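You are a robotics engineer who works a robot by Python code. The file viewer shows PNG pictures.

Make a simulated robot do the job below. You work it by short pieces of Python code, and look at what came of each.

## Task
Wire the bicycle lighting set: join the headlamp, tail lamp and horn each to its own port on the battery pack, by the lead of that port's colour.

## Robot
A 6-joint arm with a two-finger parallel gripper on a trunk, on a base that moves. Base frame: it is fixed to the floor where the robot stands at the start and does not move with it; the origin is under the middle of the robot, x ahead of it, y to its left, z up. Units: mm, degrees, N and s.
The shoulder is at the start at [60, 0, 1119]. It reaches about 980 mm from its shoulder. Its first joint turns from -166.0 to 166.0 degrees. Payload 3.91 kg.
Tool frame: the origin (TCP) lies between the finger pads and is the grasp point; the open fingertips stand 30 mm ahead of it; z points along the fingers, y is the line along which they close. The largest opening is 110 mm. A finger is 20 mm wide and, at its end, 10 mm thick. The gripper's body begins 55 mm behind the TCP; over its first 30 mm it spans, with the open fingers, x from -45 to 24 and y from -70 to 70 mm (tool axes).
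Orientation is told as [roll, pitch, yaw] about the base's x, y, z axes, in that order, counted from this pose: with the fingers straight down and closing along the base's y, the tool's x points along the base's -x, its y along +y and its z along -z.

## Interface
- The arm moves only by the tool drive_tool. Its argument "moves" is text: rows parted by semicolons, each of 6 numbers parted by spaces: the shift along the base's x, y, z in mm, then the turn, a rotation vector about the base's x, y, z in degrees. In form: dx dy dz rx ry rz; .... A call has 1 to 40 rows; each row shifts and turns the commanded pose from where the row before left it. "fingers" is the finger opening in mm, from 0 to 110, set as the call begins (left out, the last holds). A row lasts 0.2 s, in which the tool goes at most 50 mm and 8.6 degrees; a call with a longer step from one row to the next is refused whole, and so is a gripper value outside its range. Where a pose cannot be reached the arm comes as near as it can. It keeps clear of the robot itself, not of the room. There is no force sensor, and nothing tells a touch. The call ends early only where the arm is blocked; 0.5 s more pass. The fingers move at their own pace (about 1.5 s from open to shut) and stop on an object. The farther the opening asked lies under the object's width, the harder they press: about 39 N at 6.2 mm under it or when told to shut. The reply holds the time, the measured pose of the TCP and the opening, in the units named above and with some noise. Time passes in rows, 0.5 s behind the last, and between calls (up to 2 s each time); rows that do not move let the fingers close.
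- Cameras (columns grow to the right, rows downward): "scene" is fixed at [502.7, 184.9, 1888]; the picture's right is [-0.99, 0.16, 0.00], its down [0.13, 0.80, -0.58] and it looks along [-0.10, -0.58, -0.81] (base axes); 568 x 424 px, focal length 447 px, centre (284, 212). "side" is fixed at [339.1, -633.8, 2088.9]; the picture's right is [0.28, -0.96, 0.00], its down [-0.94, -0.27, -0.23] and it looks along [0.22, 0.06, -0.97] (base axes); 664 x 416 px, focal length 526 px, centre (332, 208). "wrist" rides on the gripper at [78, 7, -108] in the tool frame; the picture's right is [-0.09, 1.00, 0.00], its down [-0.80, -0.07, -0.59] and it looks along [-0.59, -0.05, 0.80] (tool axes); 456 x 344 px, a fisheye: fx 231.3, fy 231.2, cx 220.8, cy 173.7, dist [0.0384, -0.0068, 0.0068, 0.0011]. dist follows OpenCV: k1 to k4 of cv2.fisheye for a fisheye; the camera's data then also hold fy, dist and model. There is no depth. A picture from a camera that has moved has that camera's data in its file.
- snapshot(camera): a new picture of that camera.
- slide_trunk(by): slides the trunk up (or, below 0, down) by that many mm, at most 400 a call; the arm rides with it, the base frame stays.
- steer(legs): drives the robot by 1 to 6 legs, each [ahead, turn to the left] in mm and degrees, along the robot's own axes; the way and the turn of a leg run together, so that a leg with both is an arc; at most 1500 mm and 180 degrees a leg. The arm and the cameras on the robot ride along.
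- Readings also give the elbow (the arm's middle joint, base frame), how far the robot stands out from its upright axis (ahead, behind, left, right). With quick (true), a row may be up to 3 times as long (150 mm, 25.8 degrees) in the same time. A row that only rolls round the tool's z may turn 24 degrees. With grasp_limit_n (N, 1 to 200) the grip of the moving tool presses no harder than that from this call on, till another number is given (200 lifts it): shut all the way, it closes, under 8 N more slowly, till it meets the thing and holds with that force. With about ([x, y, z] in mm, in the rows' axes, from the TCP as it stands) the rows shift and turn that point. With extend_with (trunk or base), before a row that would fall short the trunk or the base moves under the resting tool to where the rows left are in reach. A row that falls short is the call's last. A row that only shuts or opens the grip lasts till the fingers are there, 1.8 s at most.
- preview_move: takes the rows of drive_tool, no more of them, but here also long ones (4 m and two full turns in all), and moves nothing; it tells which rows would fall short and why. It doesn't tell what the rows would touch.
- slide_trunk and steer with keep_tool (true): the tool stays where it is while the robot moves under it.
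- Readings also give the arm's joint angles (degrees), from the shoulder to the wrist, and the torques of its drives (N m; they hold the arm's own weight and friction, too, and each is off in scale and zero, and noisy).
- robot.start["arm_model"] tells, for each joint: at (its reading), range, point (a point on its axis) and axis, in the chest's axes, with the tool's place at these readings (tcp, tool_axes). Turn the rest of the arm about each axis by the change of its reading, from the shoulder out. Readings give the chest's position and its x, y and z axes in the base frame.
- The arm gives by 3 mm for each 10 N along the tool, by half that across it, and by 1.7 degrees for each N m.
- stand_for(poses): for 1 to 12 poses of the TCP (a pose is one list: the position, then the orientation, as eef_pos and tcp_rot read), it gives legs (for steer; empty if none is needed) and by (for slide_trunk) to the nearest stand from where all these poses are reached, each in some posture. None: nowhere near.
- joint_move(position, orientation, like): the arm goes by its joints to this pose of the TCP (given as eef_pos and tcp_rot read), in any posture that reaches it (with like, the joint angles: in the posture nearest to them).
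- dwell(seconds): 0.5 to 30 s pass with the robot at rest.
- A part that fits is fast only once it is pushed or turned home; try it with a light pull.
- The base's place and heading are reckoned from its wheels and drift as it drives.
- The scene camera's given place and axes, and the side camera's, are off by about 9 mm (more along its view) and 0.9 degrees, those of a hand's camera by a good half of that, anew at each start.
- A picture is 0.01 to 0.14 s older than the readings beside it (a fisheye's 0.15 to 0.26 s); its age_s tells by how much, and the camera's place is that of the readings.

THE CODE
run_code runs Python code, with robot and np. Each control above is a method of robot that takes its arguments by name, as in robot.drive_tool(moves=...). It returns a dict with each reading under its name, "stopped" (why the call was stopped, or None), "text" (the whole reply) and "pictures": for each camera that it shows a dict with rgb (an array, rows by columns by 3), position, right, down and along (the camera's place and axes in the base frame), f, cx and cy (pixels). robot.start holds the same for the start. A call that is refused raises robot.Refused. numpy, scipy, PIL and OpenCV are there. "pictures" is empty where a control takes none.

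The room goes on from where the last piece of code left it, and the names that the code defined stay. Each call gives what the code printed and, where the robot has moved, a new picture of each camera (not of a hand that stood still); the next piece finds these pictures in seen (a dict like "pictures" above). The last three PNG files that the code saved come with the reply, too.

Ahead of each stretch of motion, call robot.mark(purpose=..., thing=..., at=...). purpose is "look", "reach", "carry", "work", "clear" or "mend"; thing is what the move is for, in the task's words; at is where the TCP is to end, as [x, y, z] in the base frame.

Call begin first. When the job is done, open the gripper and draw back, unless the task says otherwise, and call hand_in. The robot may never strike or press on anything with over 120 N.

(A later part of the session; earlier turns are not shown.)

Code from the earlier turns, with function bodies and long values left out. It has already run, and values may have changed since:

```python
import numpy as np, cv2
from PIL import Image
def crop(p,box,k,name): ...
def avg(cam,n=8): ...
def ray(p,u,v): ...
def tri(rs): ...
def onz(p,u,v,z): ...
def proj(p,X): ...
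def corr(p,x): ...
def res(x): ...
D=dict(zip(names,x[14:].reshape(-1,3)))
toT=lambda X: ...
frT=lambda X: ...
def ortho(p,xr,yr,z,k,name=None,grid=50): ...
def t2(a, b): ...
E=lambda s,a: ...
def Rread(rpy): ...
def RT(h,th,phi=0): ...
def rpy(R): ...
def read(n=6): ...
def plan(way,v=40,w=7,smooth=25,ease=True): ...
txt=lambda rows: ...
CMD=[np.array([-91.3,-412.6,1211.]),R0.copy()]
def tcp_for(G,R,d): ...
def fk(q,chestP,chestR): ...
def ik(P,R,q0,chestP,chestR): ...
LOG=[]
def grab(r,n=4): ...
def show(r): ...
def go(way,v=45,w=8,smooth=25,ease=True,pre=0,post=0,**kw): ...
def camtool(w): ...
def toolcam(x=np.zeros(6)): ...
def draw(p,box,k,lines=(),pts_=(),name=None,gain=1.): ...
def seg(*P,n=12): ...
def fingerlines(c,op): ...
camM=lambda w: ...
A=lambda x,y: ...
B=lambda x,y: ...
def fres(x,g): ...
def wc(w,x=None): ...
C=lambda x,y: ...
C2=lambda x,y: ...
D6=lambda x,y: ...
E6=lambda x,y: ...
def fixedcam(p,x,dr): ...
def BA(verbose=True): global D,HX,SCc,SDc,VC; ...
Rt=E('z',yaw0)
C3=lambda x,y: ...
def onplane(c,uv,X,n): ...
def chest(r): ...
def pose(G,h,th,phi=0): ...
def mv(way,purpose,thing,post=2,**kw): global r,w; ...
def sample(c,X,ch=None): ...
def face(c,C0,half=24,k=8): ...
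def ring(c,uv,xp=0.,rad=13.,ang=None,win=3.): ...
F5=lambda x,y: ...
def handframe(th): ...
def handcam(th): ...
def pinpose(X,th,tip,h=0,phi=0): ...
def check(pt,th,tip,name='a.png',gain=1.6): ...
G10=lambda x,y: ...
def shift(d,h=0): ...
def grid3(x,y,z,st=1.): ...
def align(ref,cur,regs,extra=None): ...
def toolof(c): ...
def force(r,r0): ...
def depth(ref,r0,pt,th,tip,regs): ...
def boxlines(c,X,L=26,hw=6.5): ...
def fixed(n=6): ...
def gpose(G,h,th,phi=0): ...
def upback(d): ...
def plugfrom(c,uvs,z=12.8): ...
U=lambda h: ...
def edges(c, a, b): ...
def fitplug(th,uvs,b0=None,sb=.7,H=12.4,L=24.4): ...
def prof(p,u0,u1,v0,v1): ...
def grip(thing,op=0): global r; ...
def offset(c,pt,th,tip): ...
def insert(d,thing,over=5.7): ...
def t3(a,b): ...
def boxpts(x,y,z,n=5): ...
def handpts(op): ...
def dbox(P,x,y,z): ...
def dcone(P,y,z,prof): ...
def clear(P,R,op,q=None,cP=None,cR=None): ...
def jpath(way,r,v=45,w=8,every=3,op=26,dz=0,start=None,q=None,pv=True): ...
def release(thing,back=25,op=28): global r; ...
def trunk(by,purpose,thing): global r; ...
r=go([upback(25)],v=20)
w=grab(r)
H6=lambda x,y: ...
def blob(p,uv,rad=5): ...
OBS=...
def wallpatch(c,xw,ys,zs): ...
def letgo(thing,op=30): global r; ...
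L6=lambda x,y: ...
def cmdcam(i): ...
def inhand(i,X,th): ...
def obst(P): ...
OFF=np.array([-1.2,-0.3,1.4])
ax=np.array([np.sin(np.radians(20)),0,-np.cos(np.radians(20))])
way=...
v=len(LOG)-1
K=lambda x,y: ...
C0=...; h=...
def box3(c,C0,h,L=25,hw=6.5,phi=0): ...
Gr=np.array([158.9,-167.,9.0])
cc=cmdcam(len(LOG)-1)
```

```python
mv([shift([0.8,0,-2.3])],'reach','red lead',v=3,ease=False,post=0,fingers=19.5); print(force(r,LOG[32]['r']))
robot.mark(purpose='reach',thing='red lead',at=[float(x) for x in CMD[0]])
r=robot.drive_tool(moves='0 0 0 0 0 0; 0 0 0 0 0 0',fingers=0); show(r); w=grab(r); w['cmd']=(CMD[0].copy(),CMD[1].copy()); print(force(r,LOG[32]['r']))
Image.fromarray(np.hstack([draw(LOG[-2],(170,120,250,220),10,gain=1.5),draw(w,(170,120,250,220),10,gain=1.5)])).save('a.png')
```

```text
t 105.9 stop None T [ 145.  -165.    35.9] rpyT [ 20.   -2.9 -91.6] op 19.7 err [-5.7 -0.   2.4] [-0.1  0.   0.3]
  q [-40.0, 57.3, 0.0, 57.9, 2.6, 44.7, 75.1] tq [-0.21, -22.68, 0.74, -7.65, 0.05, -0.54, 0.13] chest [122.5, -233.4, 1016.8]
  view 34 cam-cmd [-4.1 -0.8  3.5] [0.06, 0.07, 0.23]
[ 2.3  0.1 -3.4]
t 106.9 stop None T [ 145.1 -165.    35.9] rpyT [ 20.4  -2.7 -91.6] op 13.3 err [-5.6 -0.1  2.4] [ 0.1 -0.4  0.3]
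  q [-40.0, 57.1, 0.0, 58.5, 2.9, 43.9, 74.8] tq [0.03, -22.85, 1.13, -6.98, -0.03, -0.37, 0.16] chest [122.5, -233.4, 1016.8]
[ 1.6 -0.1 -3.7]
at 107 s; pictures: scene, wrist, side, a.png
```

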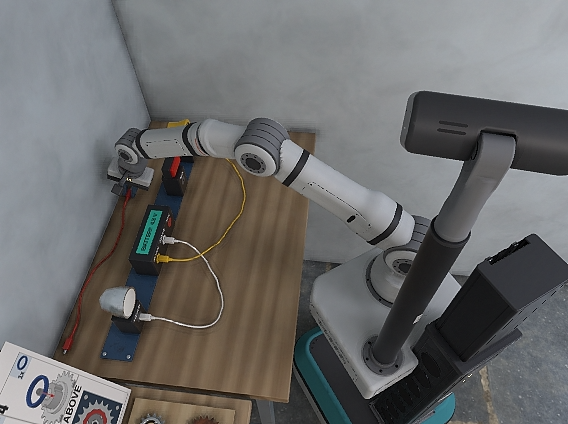

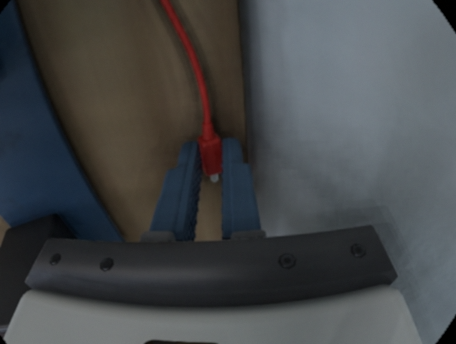

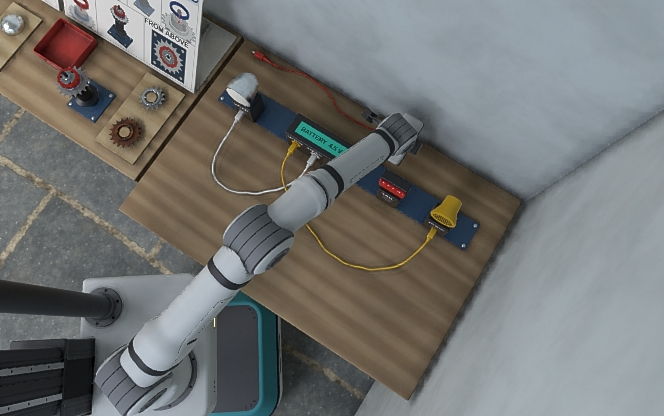

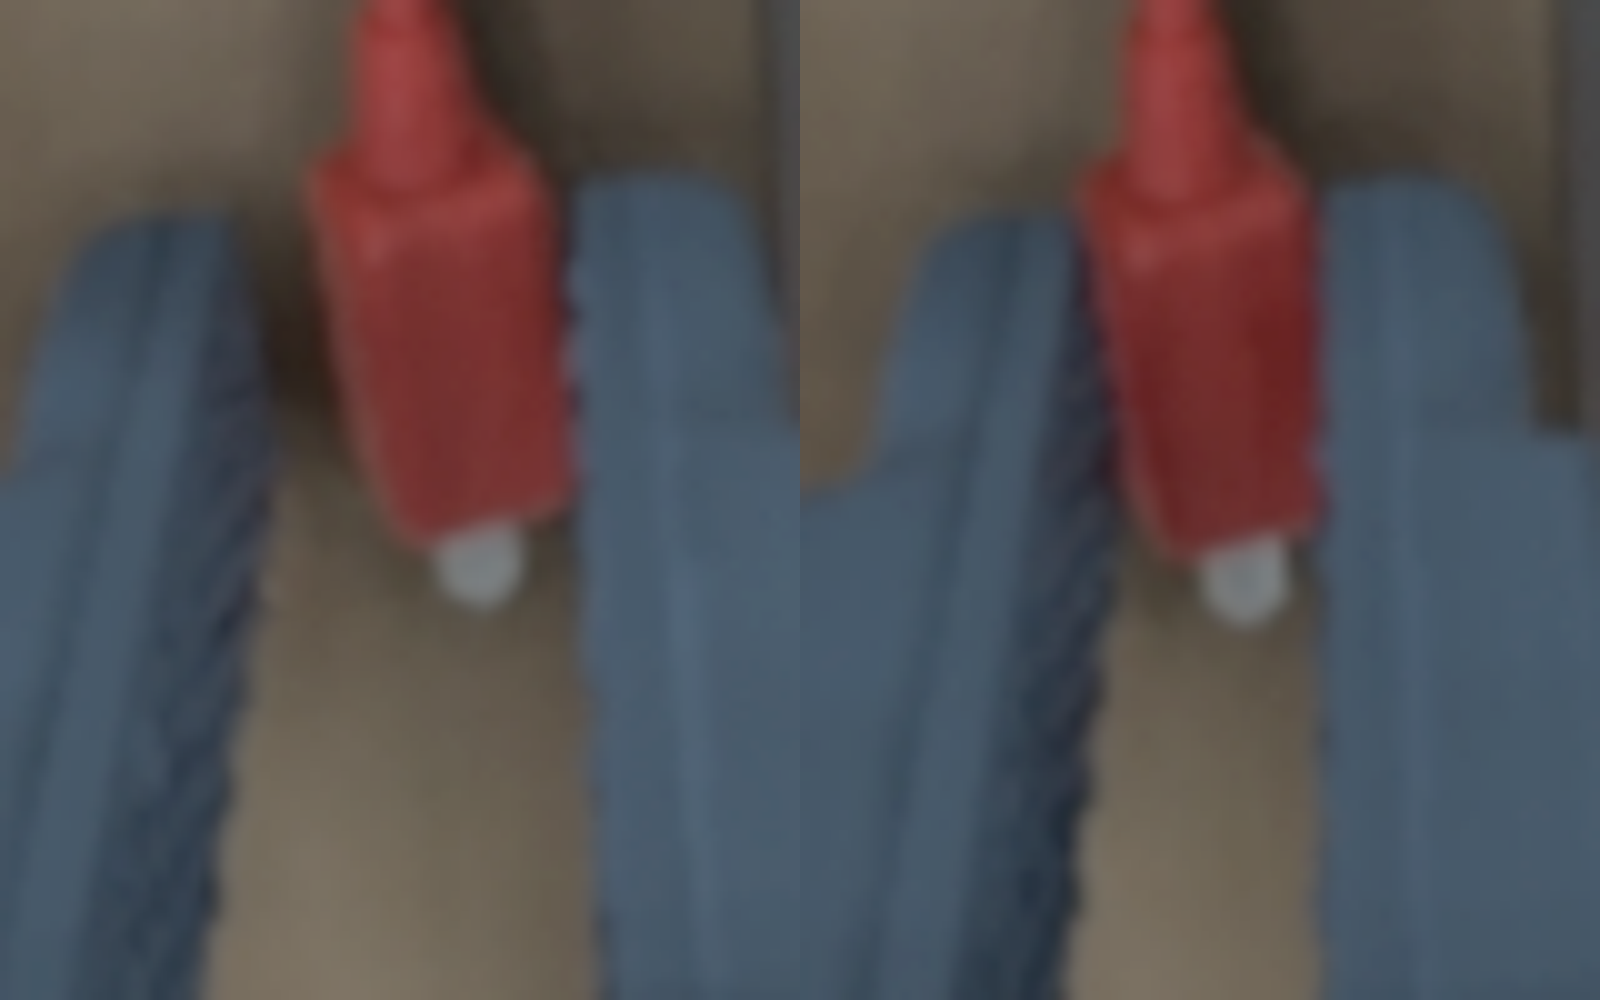

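```python
mv([gpose([150,-165,45],-90.5,3,20),gpose([138,-160,100],-90,5,18)],'carry','red lead over the rail',v=28)
Image.fromarray(np.hstack([draw(LOG[-2],(170,120,250,220),10,gain=1.5),draw(w,(170,120,250,220),10,gain=1.5)])).save('a.png')
```

```text
t 108.9 stop None T [ 125.3 -157.5  126.4] rpyT [ 18.3  -4.8 -91.5] op 12.3 err [-4.7 -0.4 -0.6] [-0.1 -0.2  0.5]
  q [-40.9, 49.1, 0.0, 58.9, -0.9, 53.0, 77.5] tq [0.68, -24.76, 1.18, -8.57, -0.16, -0.35, 0.13] chest [122.9, -233.6, 1016.8]
  view 36 cam-cmd [-3.8 -0.4  1.9] [-0.16, -0.21, 0.39]
at 109 s; pictures: scene, wrist, side, a.png
```

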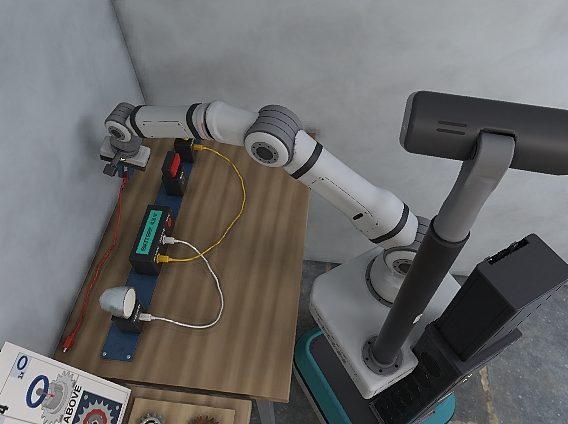

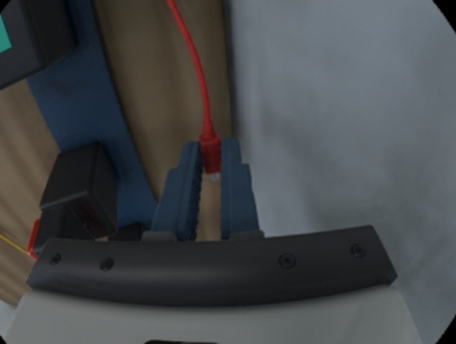

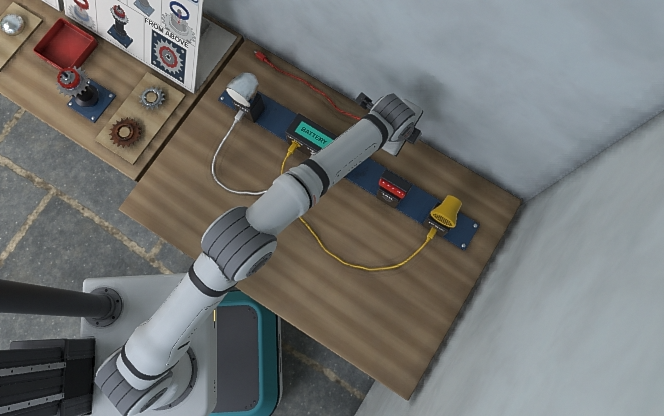

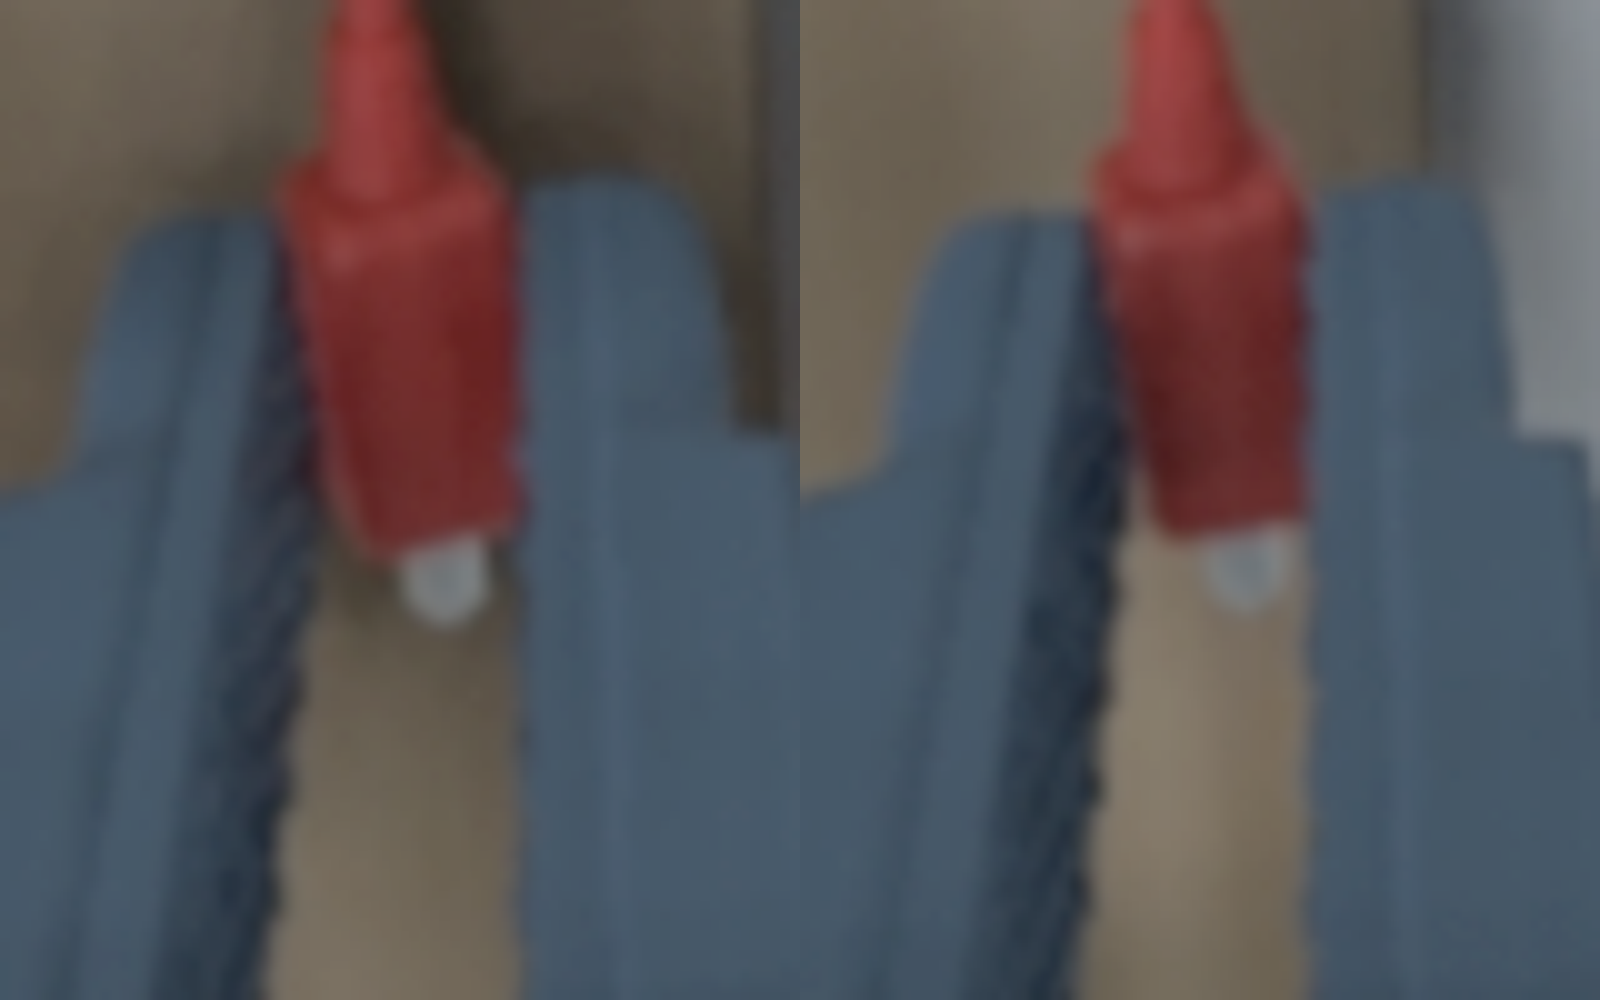

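```python
way=[gpose([120,-110,220],-75,12,12),gpose([112,10,400],-35,35,4),gpose([100,45,560],-5,58),gpose([40,10,615],0,62),gpose([-70,-130,590],-5,58)]
q=jpath(way,r,v=36,w=7,every=4,op=12)
mv(way,'carry','red lead over the rail',v=36,w=7,smooth=35)
Image.fromarray(np.hstack([draw(LOG[-2],(170,120,250,220),10,gain=1.5),draw(w,(170,120,250,220),10,gain=1.5)])).save('a.png')
```

```text
0 [ 138.8 -158.5  101.4] [-41.0, 50.0, 57.0, -1.0, 54.0, 78.0] 0.0 [(22.5, 'rail', 'wall'), (78.1, 'wall')]
4 [ 122.5 -111.1  212.5] [-46.0, 44.0, 50.0, -7.0, 70.0, 70.0] 0.0 [(31.1, 'rail', 'wall'), (83.3, 'wall')]
8 [116.2 -38.6 326.1] [-54.0, 36.0, 49.0, -16.0, 71.0, 55.0] 0.0 [(51.7, 'rail', 'wall'), (120.9, 'wall')]
12 [110.6  18.8 440.4] [-60.0, 29.0, 49.0, -20.0, 66.0, 36.0] 0.0 [(66.8, 'fing', 'wall'), (177.7, 'wall')]
16 [ 96.4  40.4 556.3] [-59.0, 20.0, 52.0, -11.0, 52.0, 13.0] 0.0 [(87.7, 'fing', 'wall'), (245.5, 'wall')]
20 [  9.6 -30.  606.4] [-48.0, 6.0, 64.0, 5.0, 49.0, -6.0] 0.0 [(176.3, 'fing', 'wall'), (340.6, 'wall')]
24 [ -66.9 -127.3  589. ] [-33.0, -2.0, 75.0, 17.0, 51.0, -19.0] 0.0 [(251.4, 'fing', 'wall'), (332.2, 'rwall')]
25 [ -68.8 -129.7  588.6] [-33.0, -2.0, 75.0, 18.0, 52.0, -20.0] 0.0 [(253.2, 'fing', 'wall'), (330.0, 'rwall')]
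every row is in reach
t 114.7 stop None T [ -98.4 -126.6  604.1] rpyT [  0.1 -57.9  -5.1] op 12.0 err [-4.2  0.7 -0.4] [0.1 0.1 0.4]
  q [-32.7, -2.3, 0.0, 75.1, 18.3, 52.0, -20.6] tq [0.51, -7.96, 1.06, -8.79, 0.07, -0.79, 0.19] chest [122.9, -233.6, 1016.8]
  view 37 cam-cmd [-2.8  0.4  1.4] [0.08, 0.11, 0.4]
at 115 s; pictures: scene, wrist, side, a.png
```

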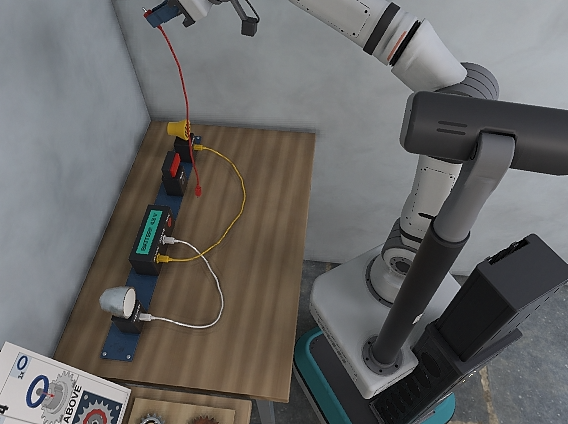

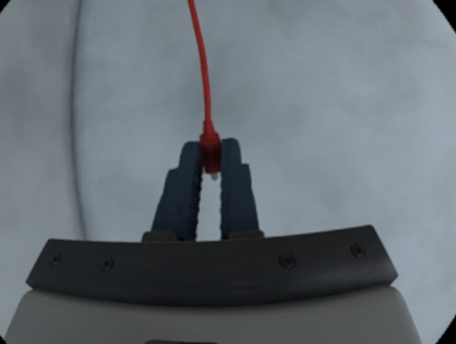

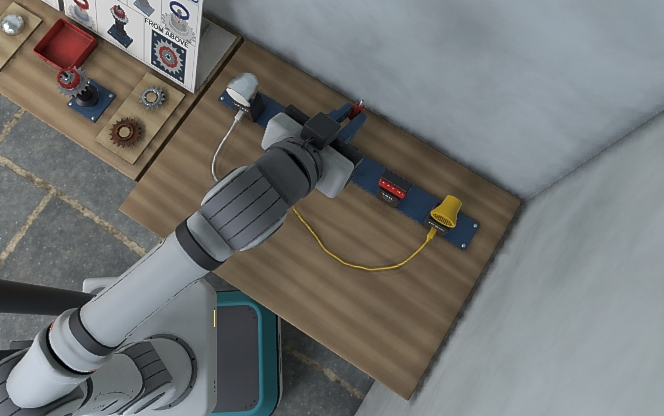

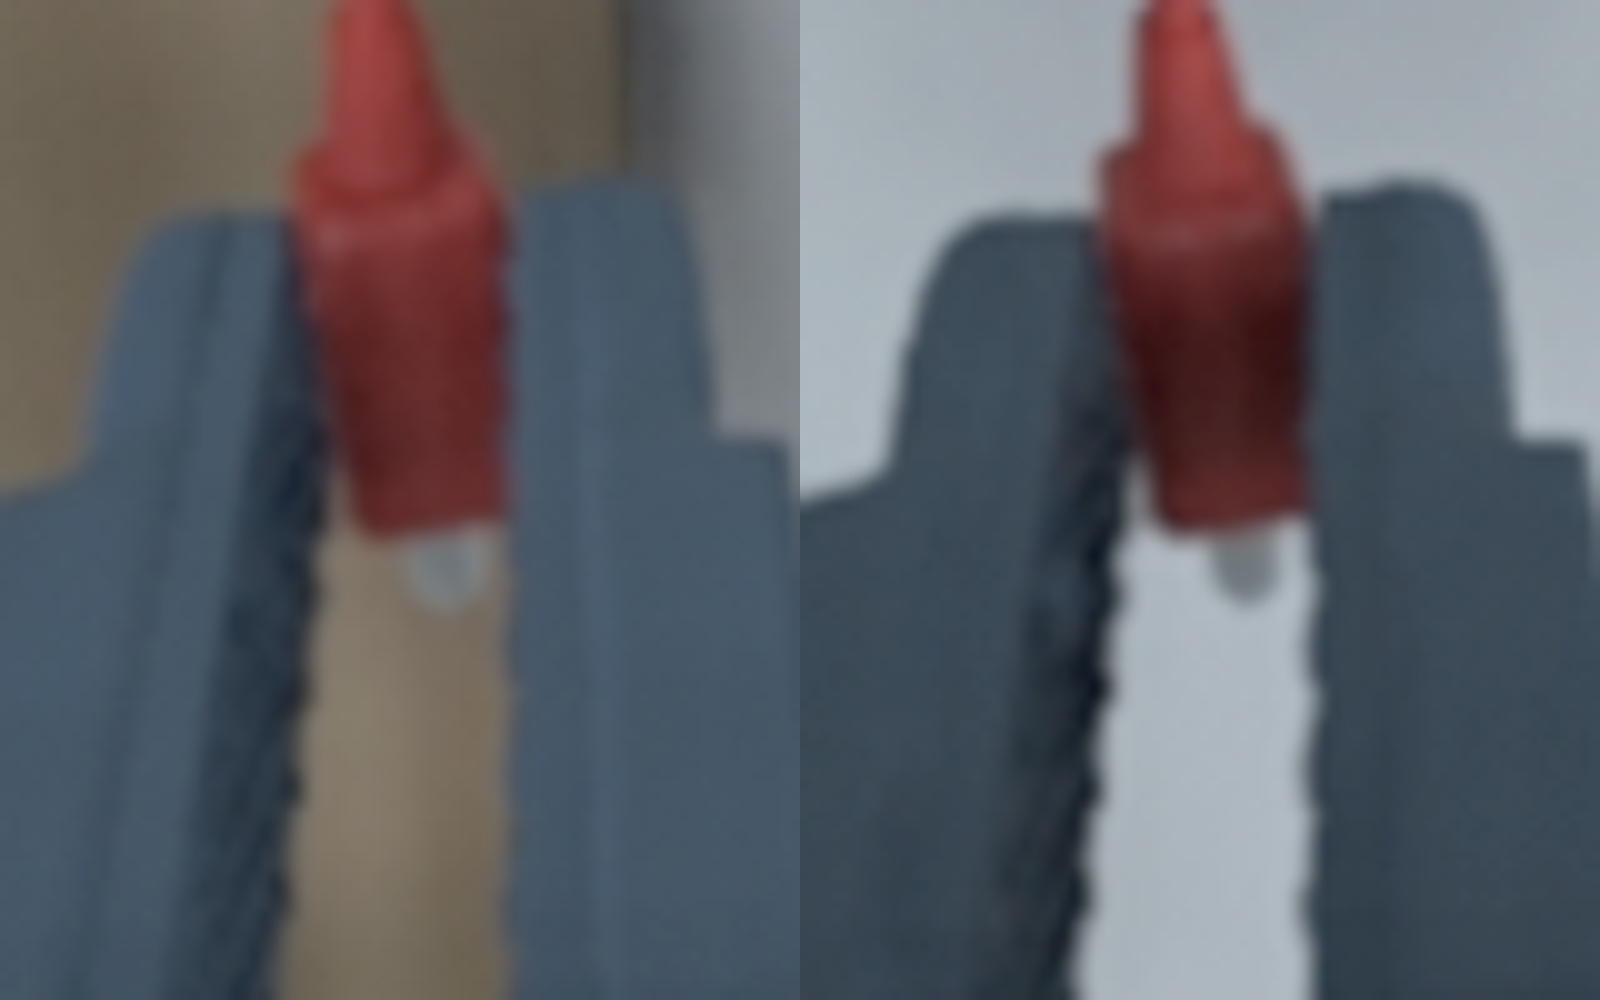

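```python
sc,sd=fixed(8)
P,R=CMD[0]+Rt@np.array([-2,0,1.4]),CMD[1]; G=P+30*R[:,2]; M=R@handframe(3)
def ov(c,box,b,a=1.5):
    L=[(proj(c,P+seg([10,y,-10],[10,y,30],[-10,y,30],[-10,y,-10])@R.T),(255,255,0)) for y in(-6.7,6.7,-16.7,16.7)]
    L.append((proj(c,G+seg([a-12.5,0,b],[a+23.5,0,b])@M.T),(0,255,0)))
    return np.hstack([draw(c,box,16,gain=1.4),draw(c,box,16,L,gain=1.4)])
Image.fromarray(ov(sd,(335,88,380,133),-2)).save('a.png'); Image.fromarray(ov(sc,(132,0,177,45),-2)).save('b.png')
for a,b in [(K(529,520),G10(479,603)),(K(481,150),G10(395,22))]:
    X,e=tri([ray(cmdcam(32),*a),ray(cmdcam(33),*b)]); print(inhand(33,X,3),e)
hc=handcam(3)
for uv in(G10(479,603),G10(448,608),G10(432,533),G10(395,135)):
    o,d=ray(hc,*uv); print([o+d*(z-o[2])/d[2] for z in(-8,-2,0,2,4)])
```

```text
[28.7  0.  -7.1] [0.6, 0.6]
[-21.6   0.1  -2. ] [0.6, 0.6]
[array([29.5,  0.5, -8. ]), array([24.3,  1.1, -2. ]), array([22.6,  1.3,  0. ]), array([20.9,  1.5,  2. ]), array([19.1,  1.7,  4. ])]
[array([29.8, -1.9, -8. ]), array([24.6, -1.2, -2. ]), array([22.9, -0.9,  0. ]), array([21.1, -0.7,  2. ]), array([19.4, -0.5,  4. ])]
[array([22.5, -2.2, -8. ]), array([17.6, -1.5, -2. ]), array([16. , -1.3,  0. ]), array([14.4, -1. ,  2. ]), array([12.8, -0.8,  4. ])]
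[array([-10.5,  -0.9,  -8. ]), array([-13.9,  -0.2,  -2. ]), array([-15.,   0.,   0.]), array([-16.1,   0.2,   2. ]), array([-17.2,   0.4,   4. ])]
at 118 s; pictures: a.png, b.png
```

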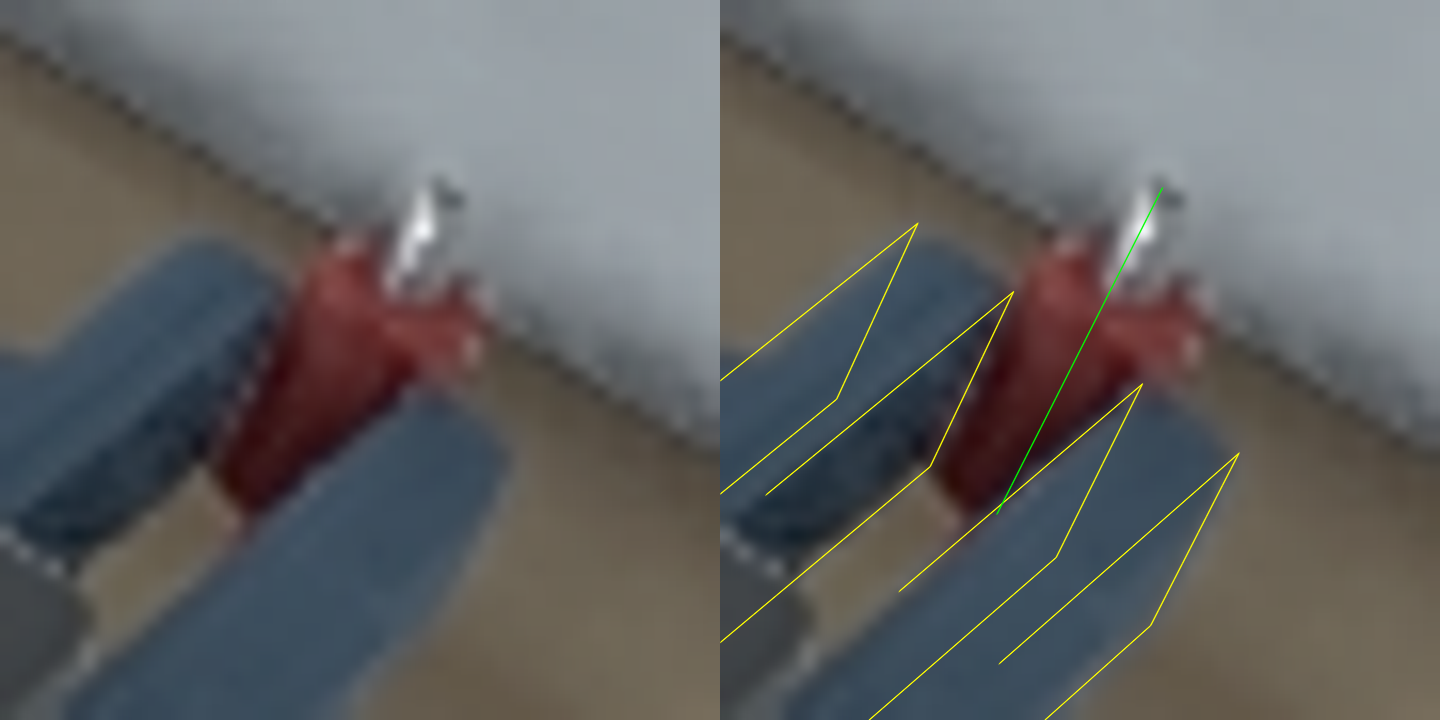

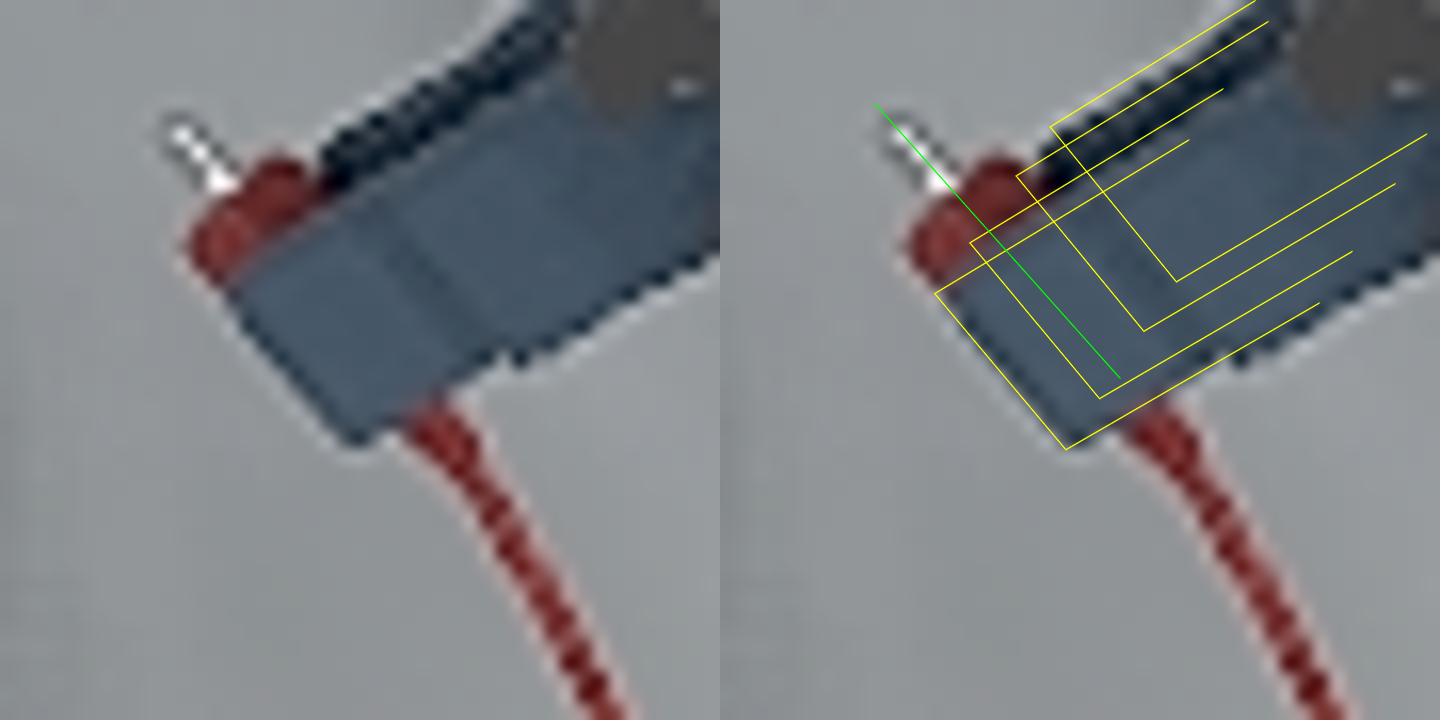

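```python
draw(sc,(150,100,270,230),8,name='b.png',gain=1.2)
OFF=np.array([-2.2,-0.2,1.4]); YO=.3
tip=np.array([23.9,-0.7,-2.0]); pt=toT(D['port R'])
way=[gpose([-55,-240,478],-15,52),gpose([-145,-200,385],-15,40),gpose([-200,-125,285],-8,24),gpose([-160,-62,185],0,10),gpose([-90,-56,95],0,3),pinpose(pt+[-35,0,6],3,tip),pinpose(pt+[-15,0,0],3,tip)]
q=jpath(way,r,v=30,w=7,every=5,op=12)
mv(way,'carry','red lead to the battery TAIL port',v=30,w=7,smooth=28)
c,T=check(pt,3,tip,gain=1.5)
```

```text
0 [ -68.5 -131.6  586.7] [-33.0, -2.0, 75.0, 18.0, 51.0, -20.0] 0.0 [(253.9, 'fing', 'wall'), (328.7, 'rwall')]
5 [ -55.7 -226.2  488.8] [-26.0, 3.0, 82.0, 17.0, 44.0, -21.0] 0.0 [(216.2, 'rail', 'rwall'), (260.2, 'rwall')]
10 [-142.2 -196.8  381.3] [-25.0, -6.0, 102.0, 13.0, 45.0, -21.0] 0.0 [(242.1, 'rail', 'rwall'), (282.7, 'rwall')]
15 [-190.1 -113.6  265.7] [-34.0, -6.0, 115.0, 6.0, 50.0, -17.0] 0.0 [(230.5, 'fing', 'tail'), (338.3, 'rwall')]
20 [-130.1  -59.4  148. ] [-44.0, 13.0, 110.0, 2.0, 50.0, -11.0] 0.0 [(134.3, 'fing', 'batt'), (266.9, 'tail')]
25 [-42.4 -55.9  52. ] [-46.0, 32.0, 96.0, 1.0, 49.0, -8.0] 0.0 [(30.6, 'fing', 'batt'), (150.5, 'tail')]
26 [-39.9 -55.9  51.2] [-46.0, 33.0, 95.0, 1.0, 49.0, -8.0] 0.0 [(28.1, 'fing', 'batt'), (149.2, 'tail')]
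every row is in reach
t 124.5 stop None T [-45.1 -55.8  79.8] rpyT [ 0.2 -3.  -0.3] op 11.9 err [-3.6  0.1 -1.4] [ 0.2 -0.   0. ]
  q [-46.4, 32.3, 0.0, 96.0, 0.8, 48.9, -8.4] tq [0.64, -19.35, 1.23, -7.15, -0.14, 0.01, 0.1] chest [123.0, -233.6, 1016.7]
  view 38 cam-cmd [-1.4 -0.2  1.4] [0.07, 0.12, 0.1]
pin tip [-17.5 -56.9  50.5] minus port [-14.3  -0.1  -0.1]
at 125 s; pictures: scene, wrist, side, b.png, a.png
```

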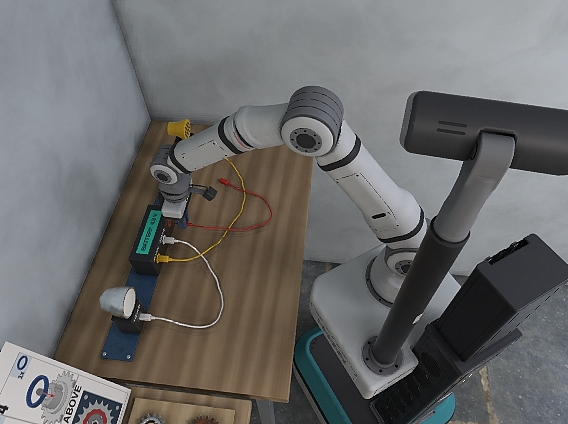

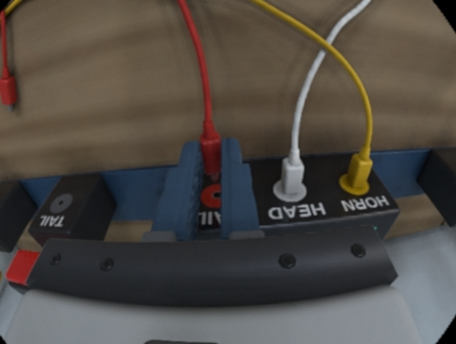

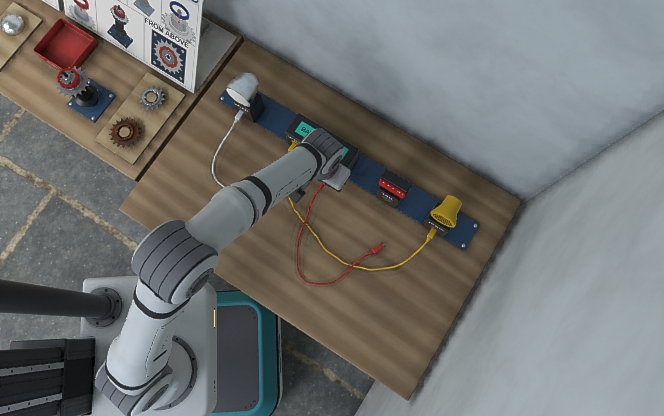

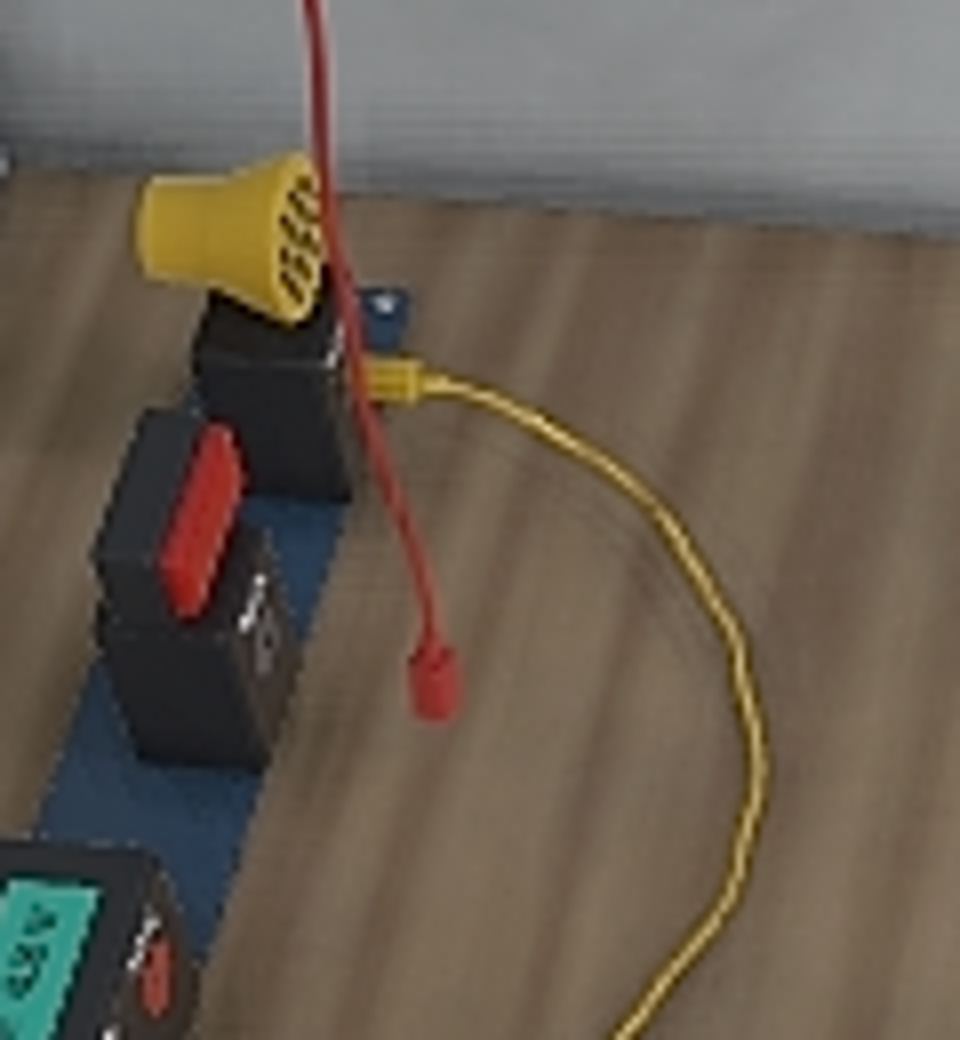

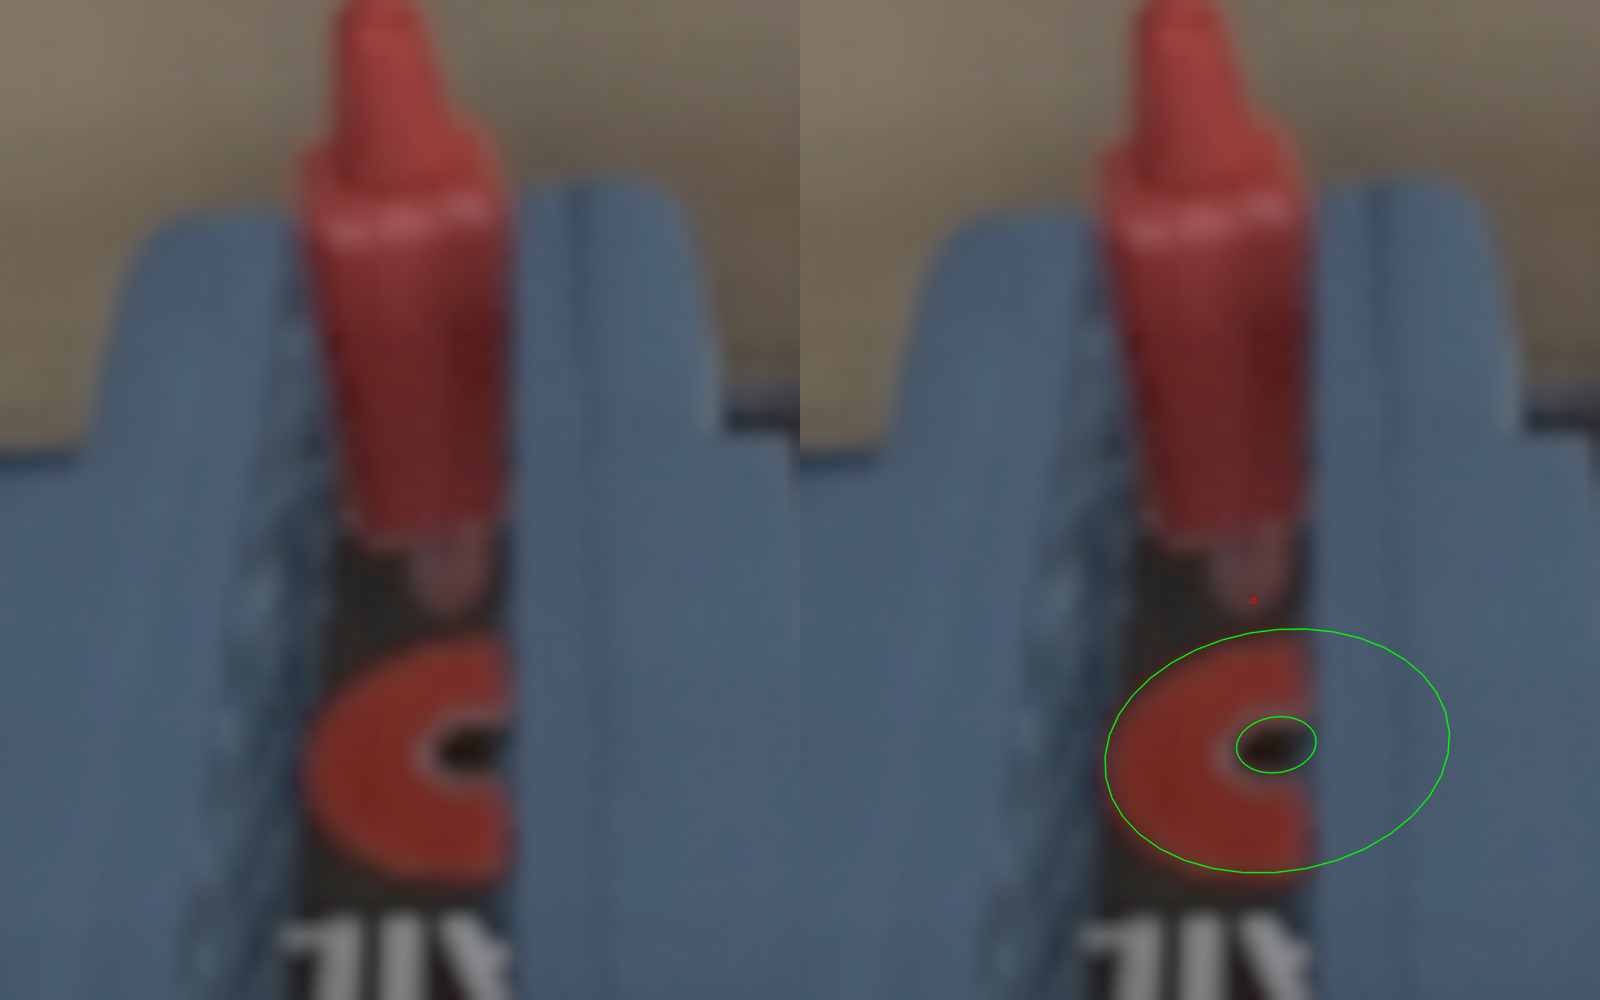

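```python
v=len(LOG)-1; c=wc(w)
uv,C0,rad,e=ring(c,proj(c,D['tailport'])[0],-3.7,12.6); print(C0,rad,e); OBS.append((v,'tailport',uv,.3))
uv,C0,rad,e=ring(c,G10(468,752),-3.3,12.6,ang=np.arange(85,280,4),win=2); print(C0,rad,e,uv,G10(468,752)); OBS.append((v,'port R',uv,.3)); OBS.append((v,'port R',G10(468,752),.4))
for k in('port W','port Y'):
    uv,C0,rad,e=ring(c,proj(c,D[k])[0],-3.2,12.6,ang=np.arange(-15,195,4),win=2); print(k,C0,rad,e,toT(D[k])); OBS.append((v,k,uv,.5))
BA(False); pt=toT(D['port R']); tip=np.array([24.1,-0.7,-2.0]); d=offset(VC[v],pt,3,tip); print(pt,d)
```

```text
[  -3.7 -201.3   52.1] 12.61 0.11
[ -3.3 -57.   51.6] 12.54 0.1 (np.float64(217.34474684864244), np.float64(195.29261495098035)) (216.8, 195.2)
port W [-3.2 -2.2 51.6] 12.76 0.1 [-3.1 -1.9 50.7]
port Y [-3.2 52.4 51.7] 12.77 0.1 [-3.  53.1 50.7]
[ -3.1 -56.9  50.5] [14.6 -0.2  0.4]
at 125 s; pictures: none, as the robot has not moved
```

```python
ref=VC[v]; r0=LOG[v]['r']; d[2]=0.7
mv([shift([5,d[1],d[2]]),shift([d[0]+5.5,d[1],d[2]])],'work','red plug into the battery TAIL port',v=6,smooth=15)
REG=[grid3(-3.7,(-224,-178),(36,80)),grid3(-3.1,(-28,78),(62,80)),grid3(-3.2,(-70,-44),(60,79),.6),grid3((-8,4),(-165,-95),3),grid3((-8,4),(95,170),3),grid3(-3.1,(-25,84),(0,15))]
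ex=(slice(184,226),slice(204,218))
depth(ref,r0,pt,3,tip,REG); c,T=check(pt,3,tip,gain=1.5)
```

```text
t 126.0 stop None T [-28.4 -56.6  81.2] rpyT [ 0.3 -2.5 -0.2] op 12.0 err [-7.  -0.4 -0.7] [0.3 0.5 0.1]
  q [-46.6, 34.6, 0.0, 91.7, 0.8, 51.3, -8.3] tq [1.14, -20.88, 1.74, -9.56, -0.24, -0.94, 0.18] chest [122.7, -233.4, 1016.7]
  view 39 cam-cmd [-3.3 -0.6  1.1] [0.3, 0.53, 0.06]
  regs 6 tip-port [ 3.4  0.  -0.1] F [ 3.8 -1.2  2. ]
pin tip [  0.7 -57.4  50.7] minus port [ 3.8 -0.5  0.2]
at 126 s; pictures: scene, wrist, side, a.png
```

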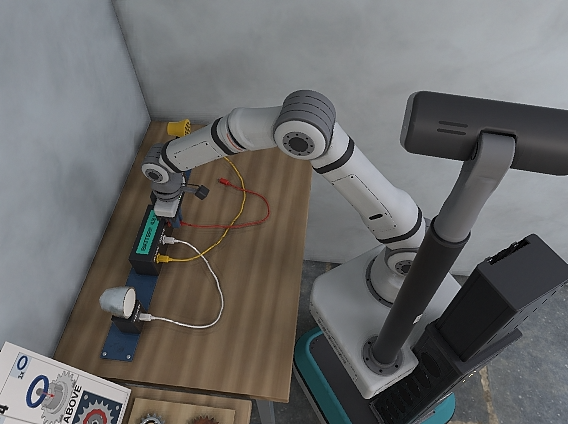

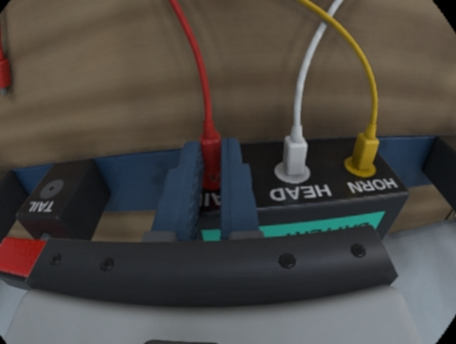

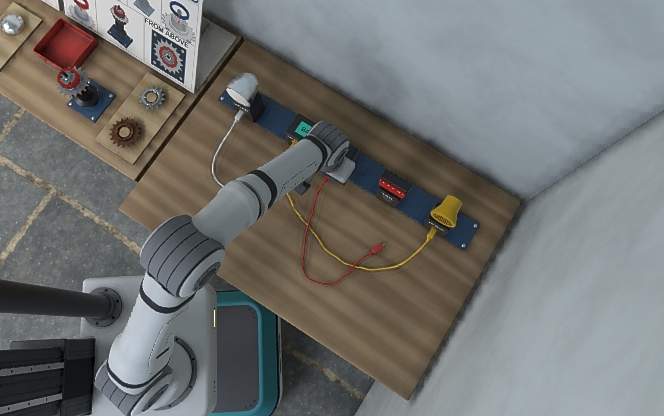

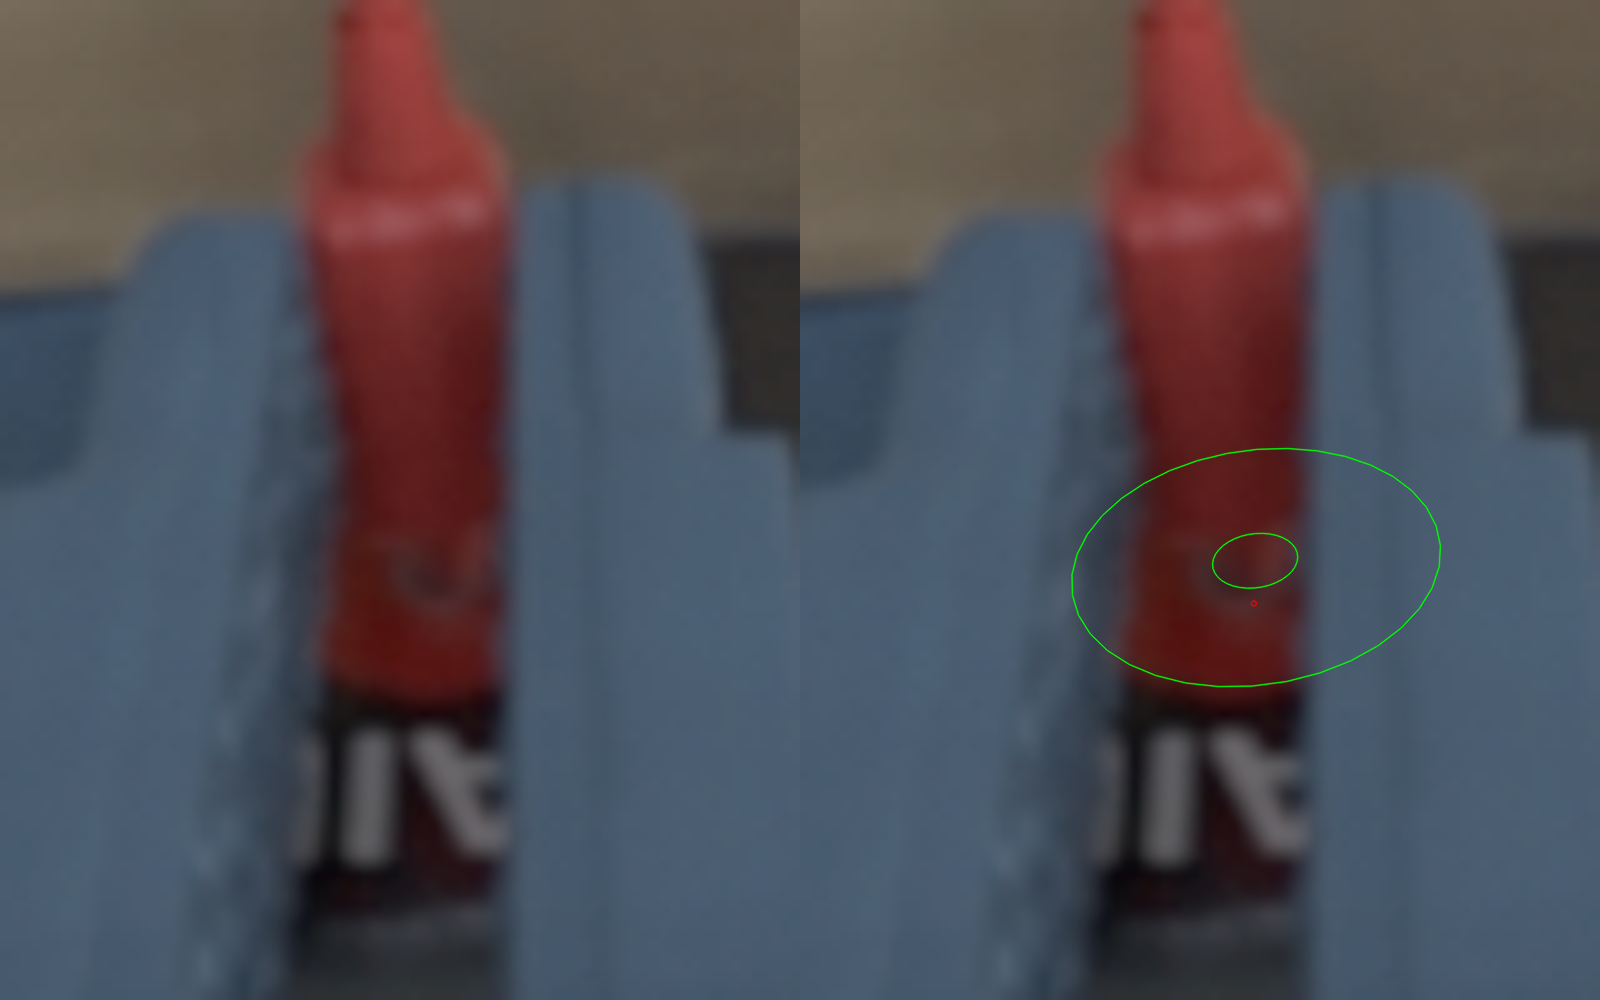

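```python
mv([shift([14,0,0])],'work','red plug into the battery TAIL port',v=5,smooth=15)
depth(ref,r0,pt,3,tip,REG); c,T=check(pt,3,tip,gain=1.6)
```

```text
t 127.5 stop None T [-20.6 -55.3  82.1] rpyT [ 0.2 -1.3 -0.2] op 11.9 err [-13.2   0.8   0.2] [0.2 1.7 0.1]
  q [-46.8, 36.3, 0.0, 88.7, 0.4, 53.8, -7.9] tq [-1.32, -21.34, 1.15, -16.6, 0.42, -4.78, 0.19] chest [119.9, -233.6, 1016.8]
  view 40 cam-cmd [-10.3  -0.6   1.6] [0.13, 1.54, 0.05]
  regs 6 tip-port [10.1 -0.1  0.1] F [20.7  0.2  1.2]
pin tip [  7.1 -57.5  50.8] minus port [10.2 -0.6  0.3]
at 128 s; pictures: scene, wrist, side, a.png
```

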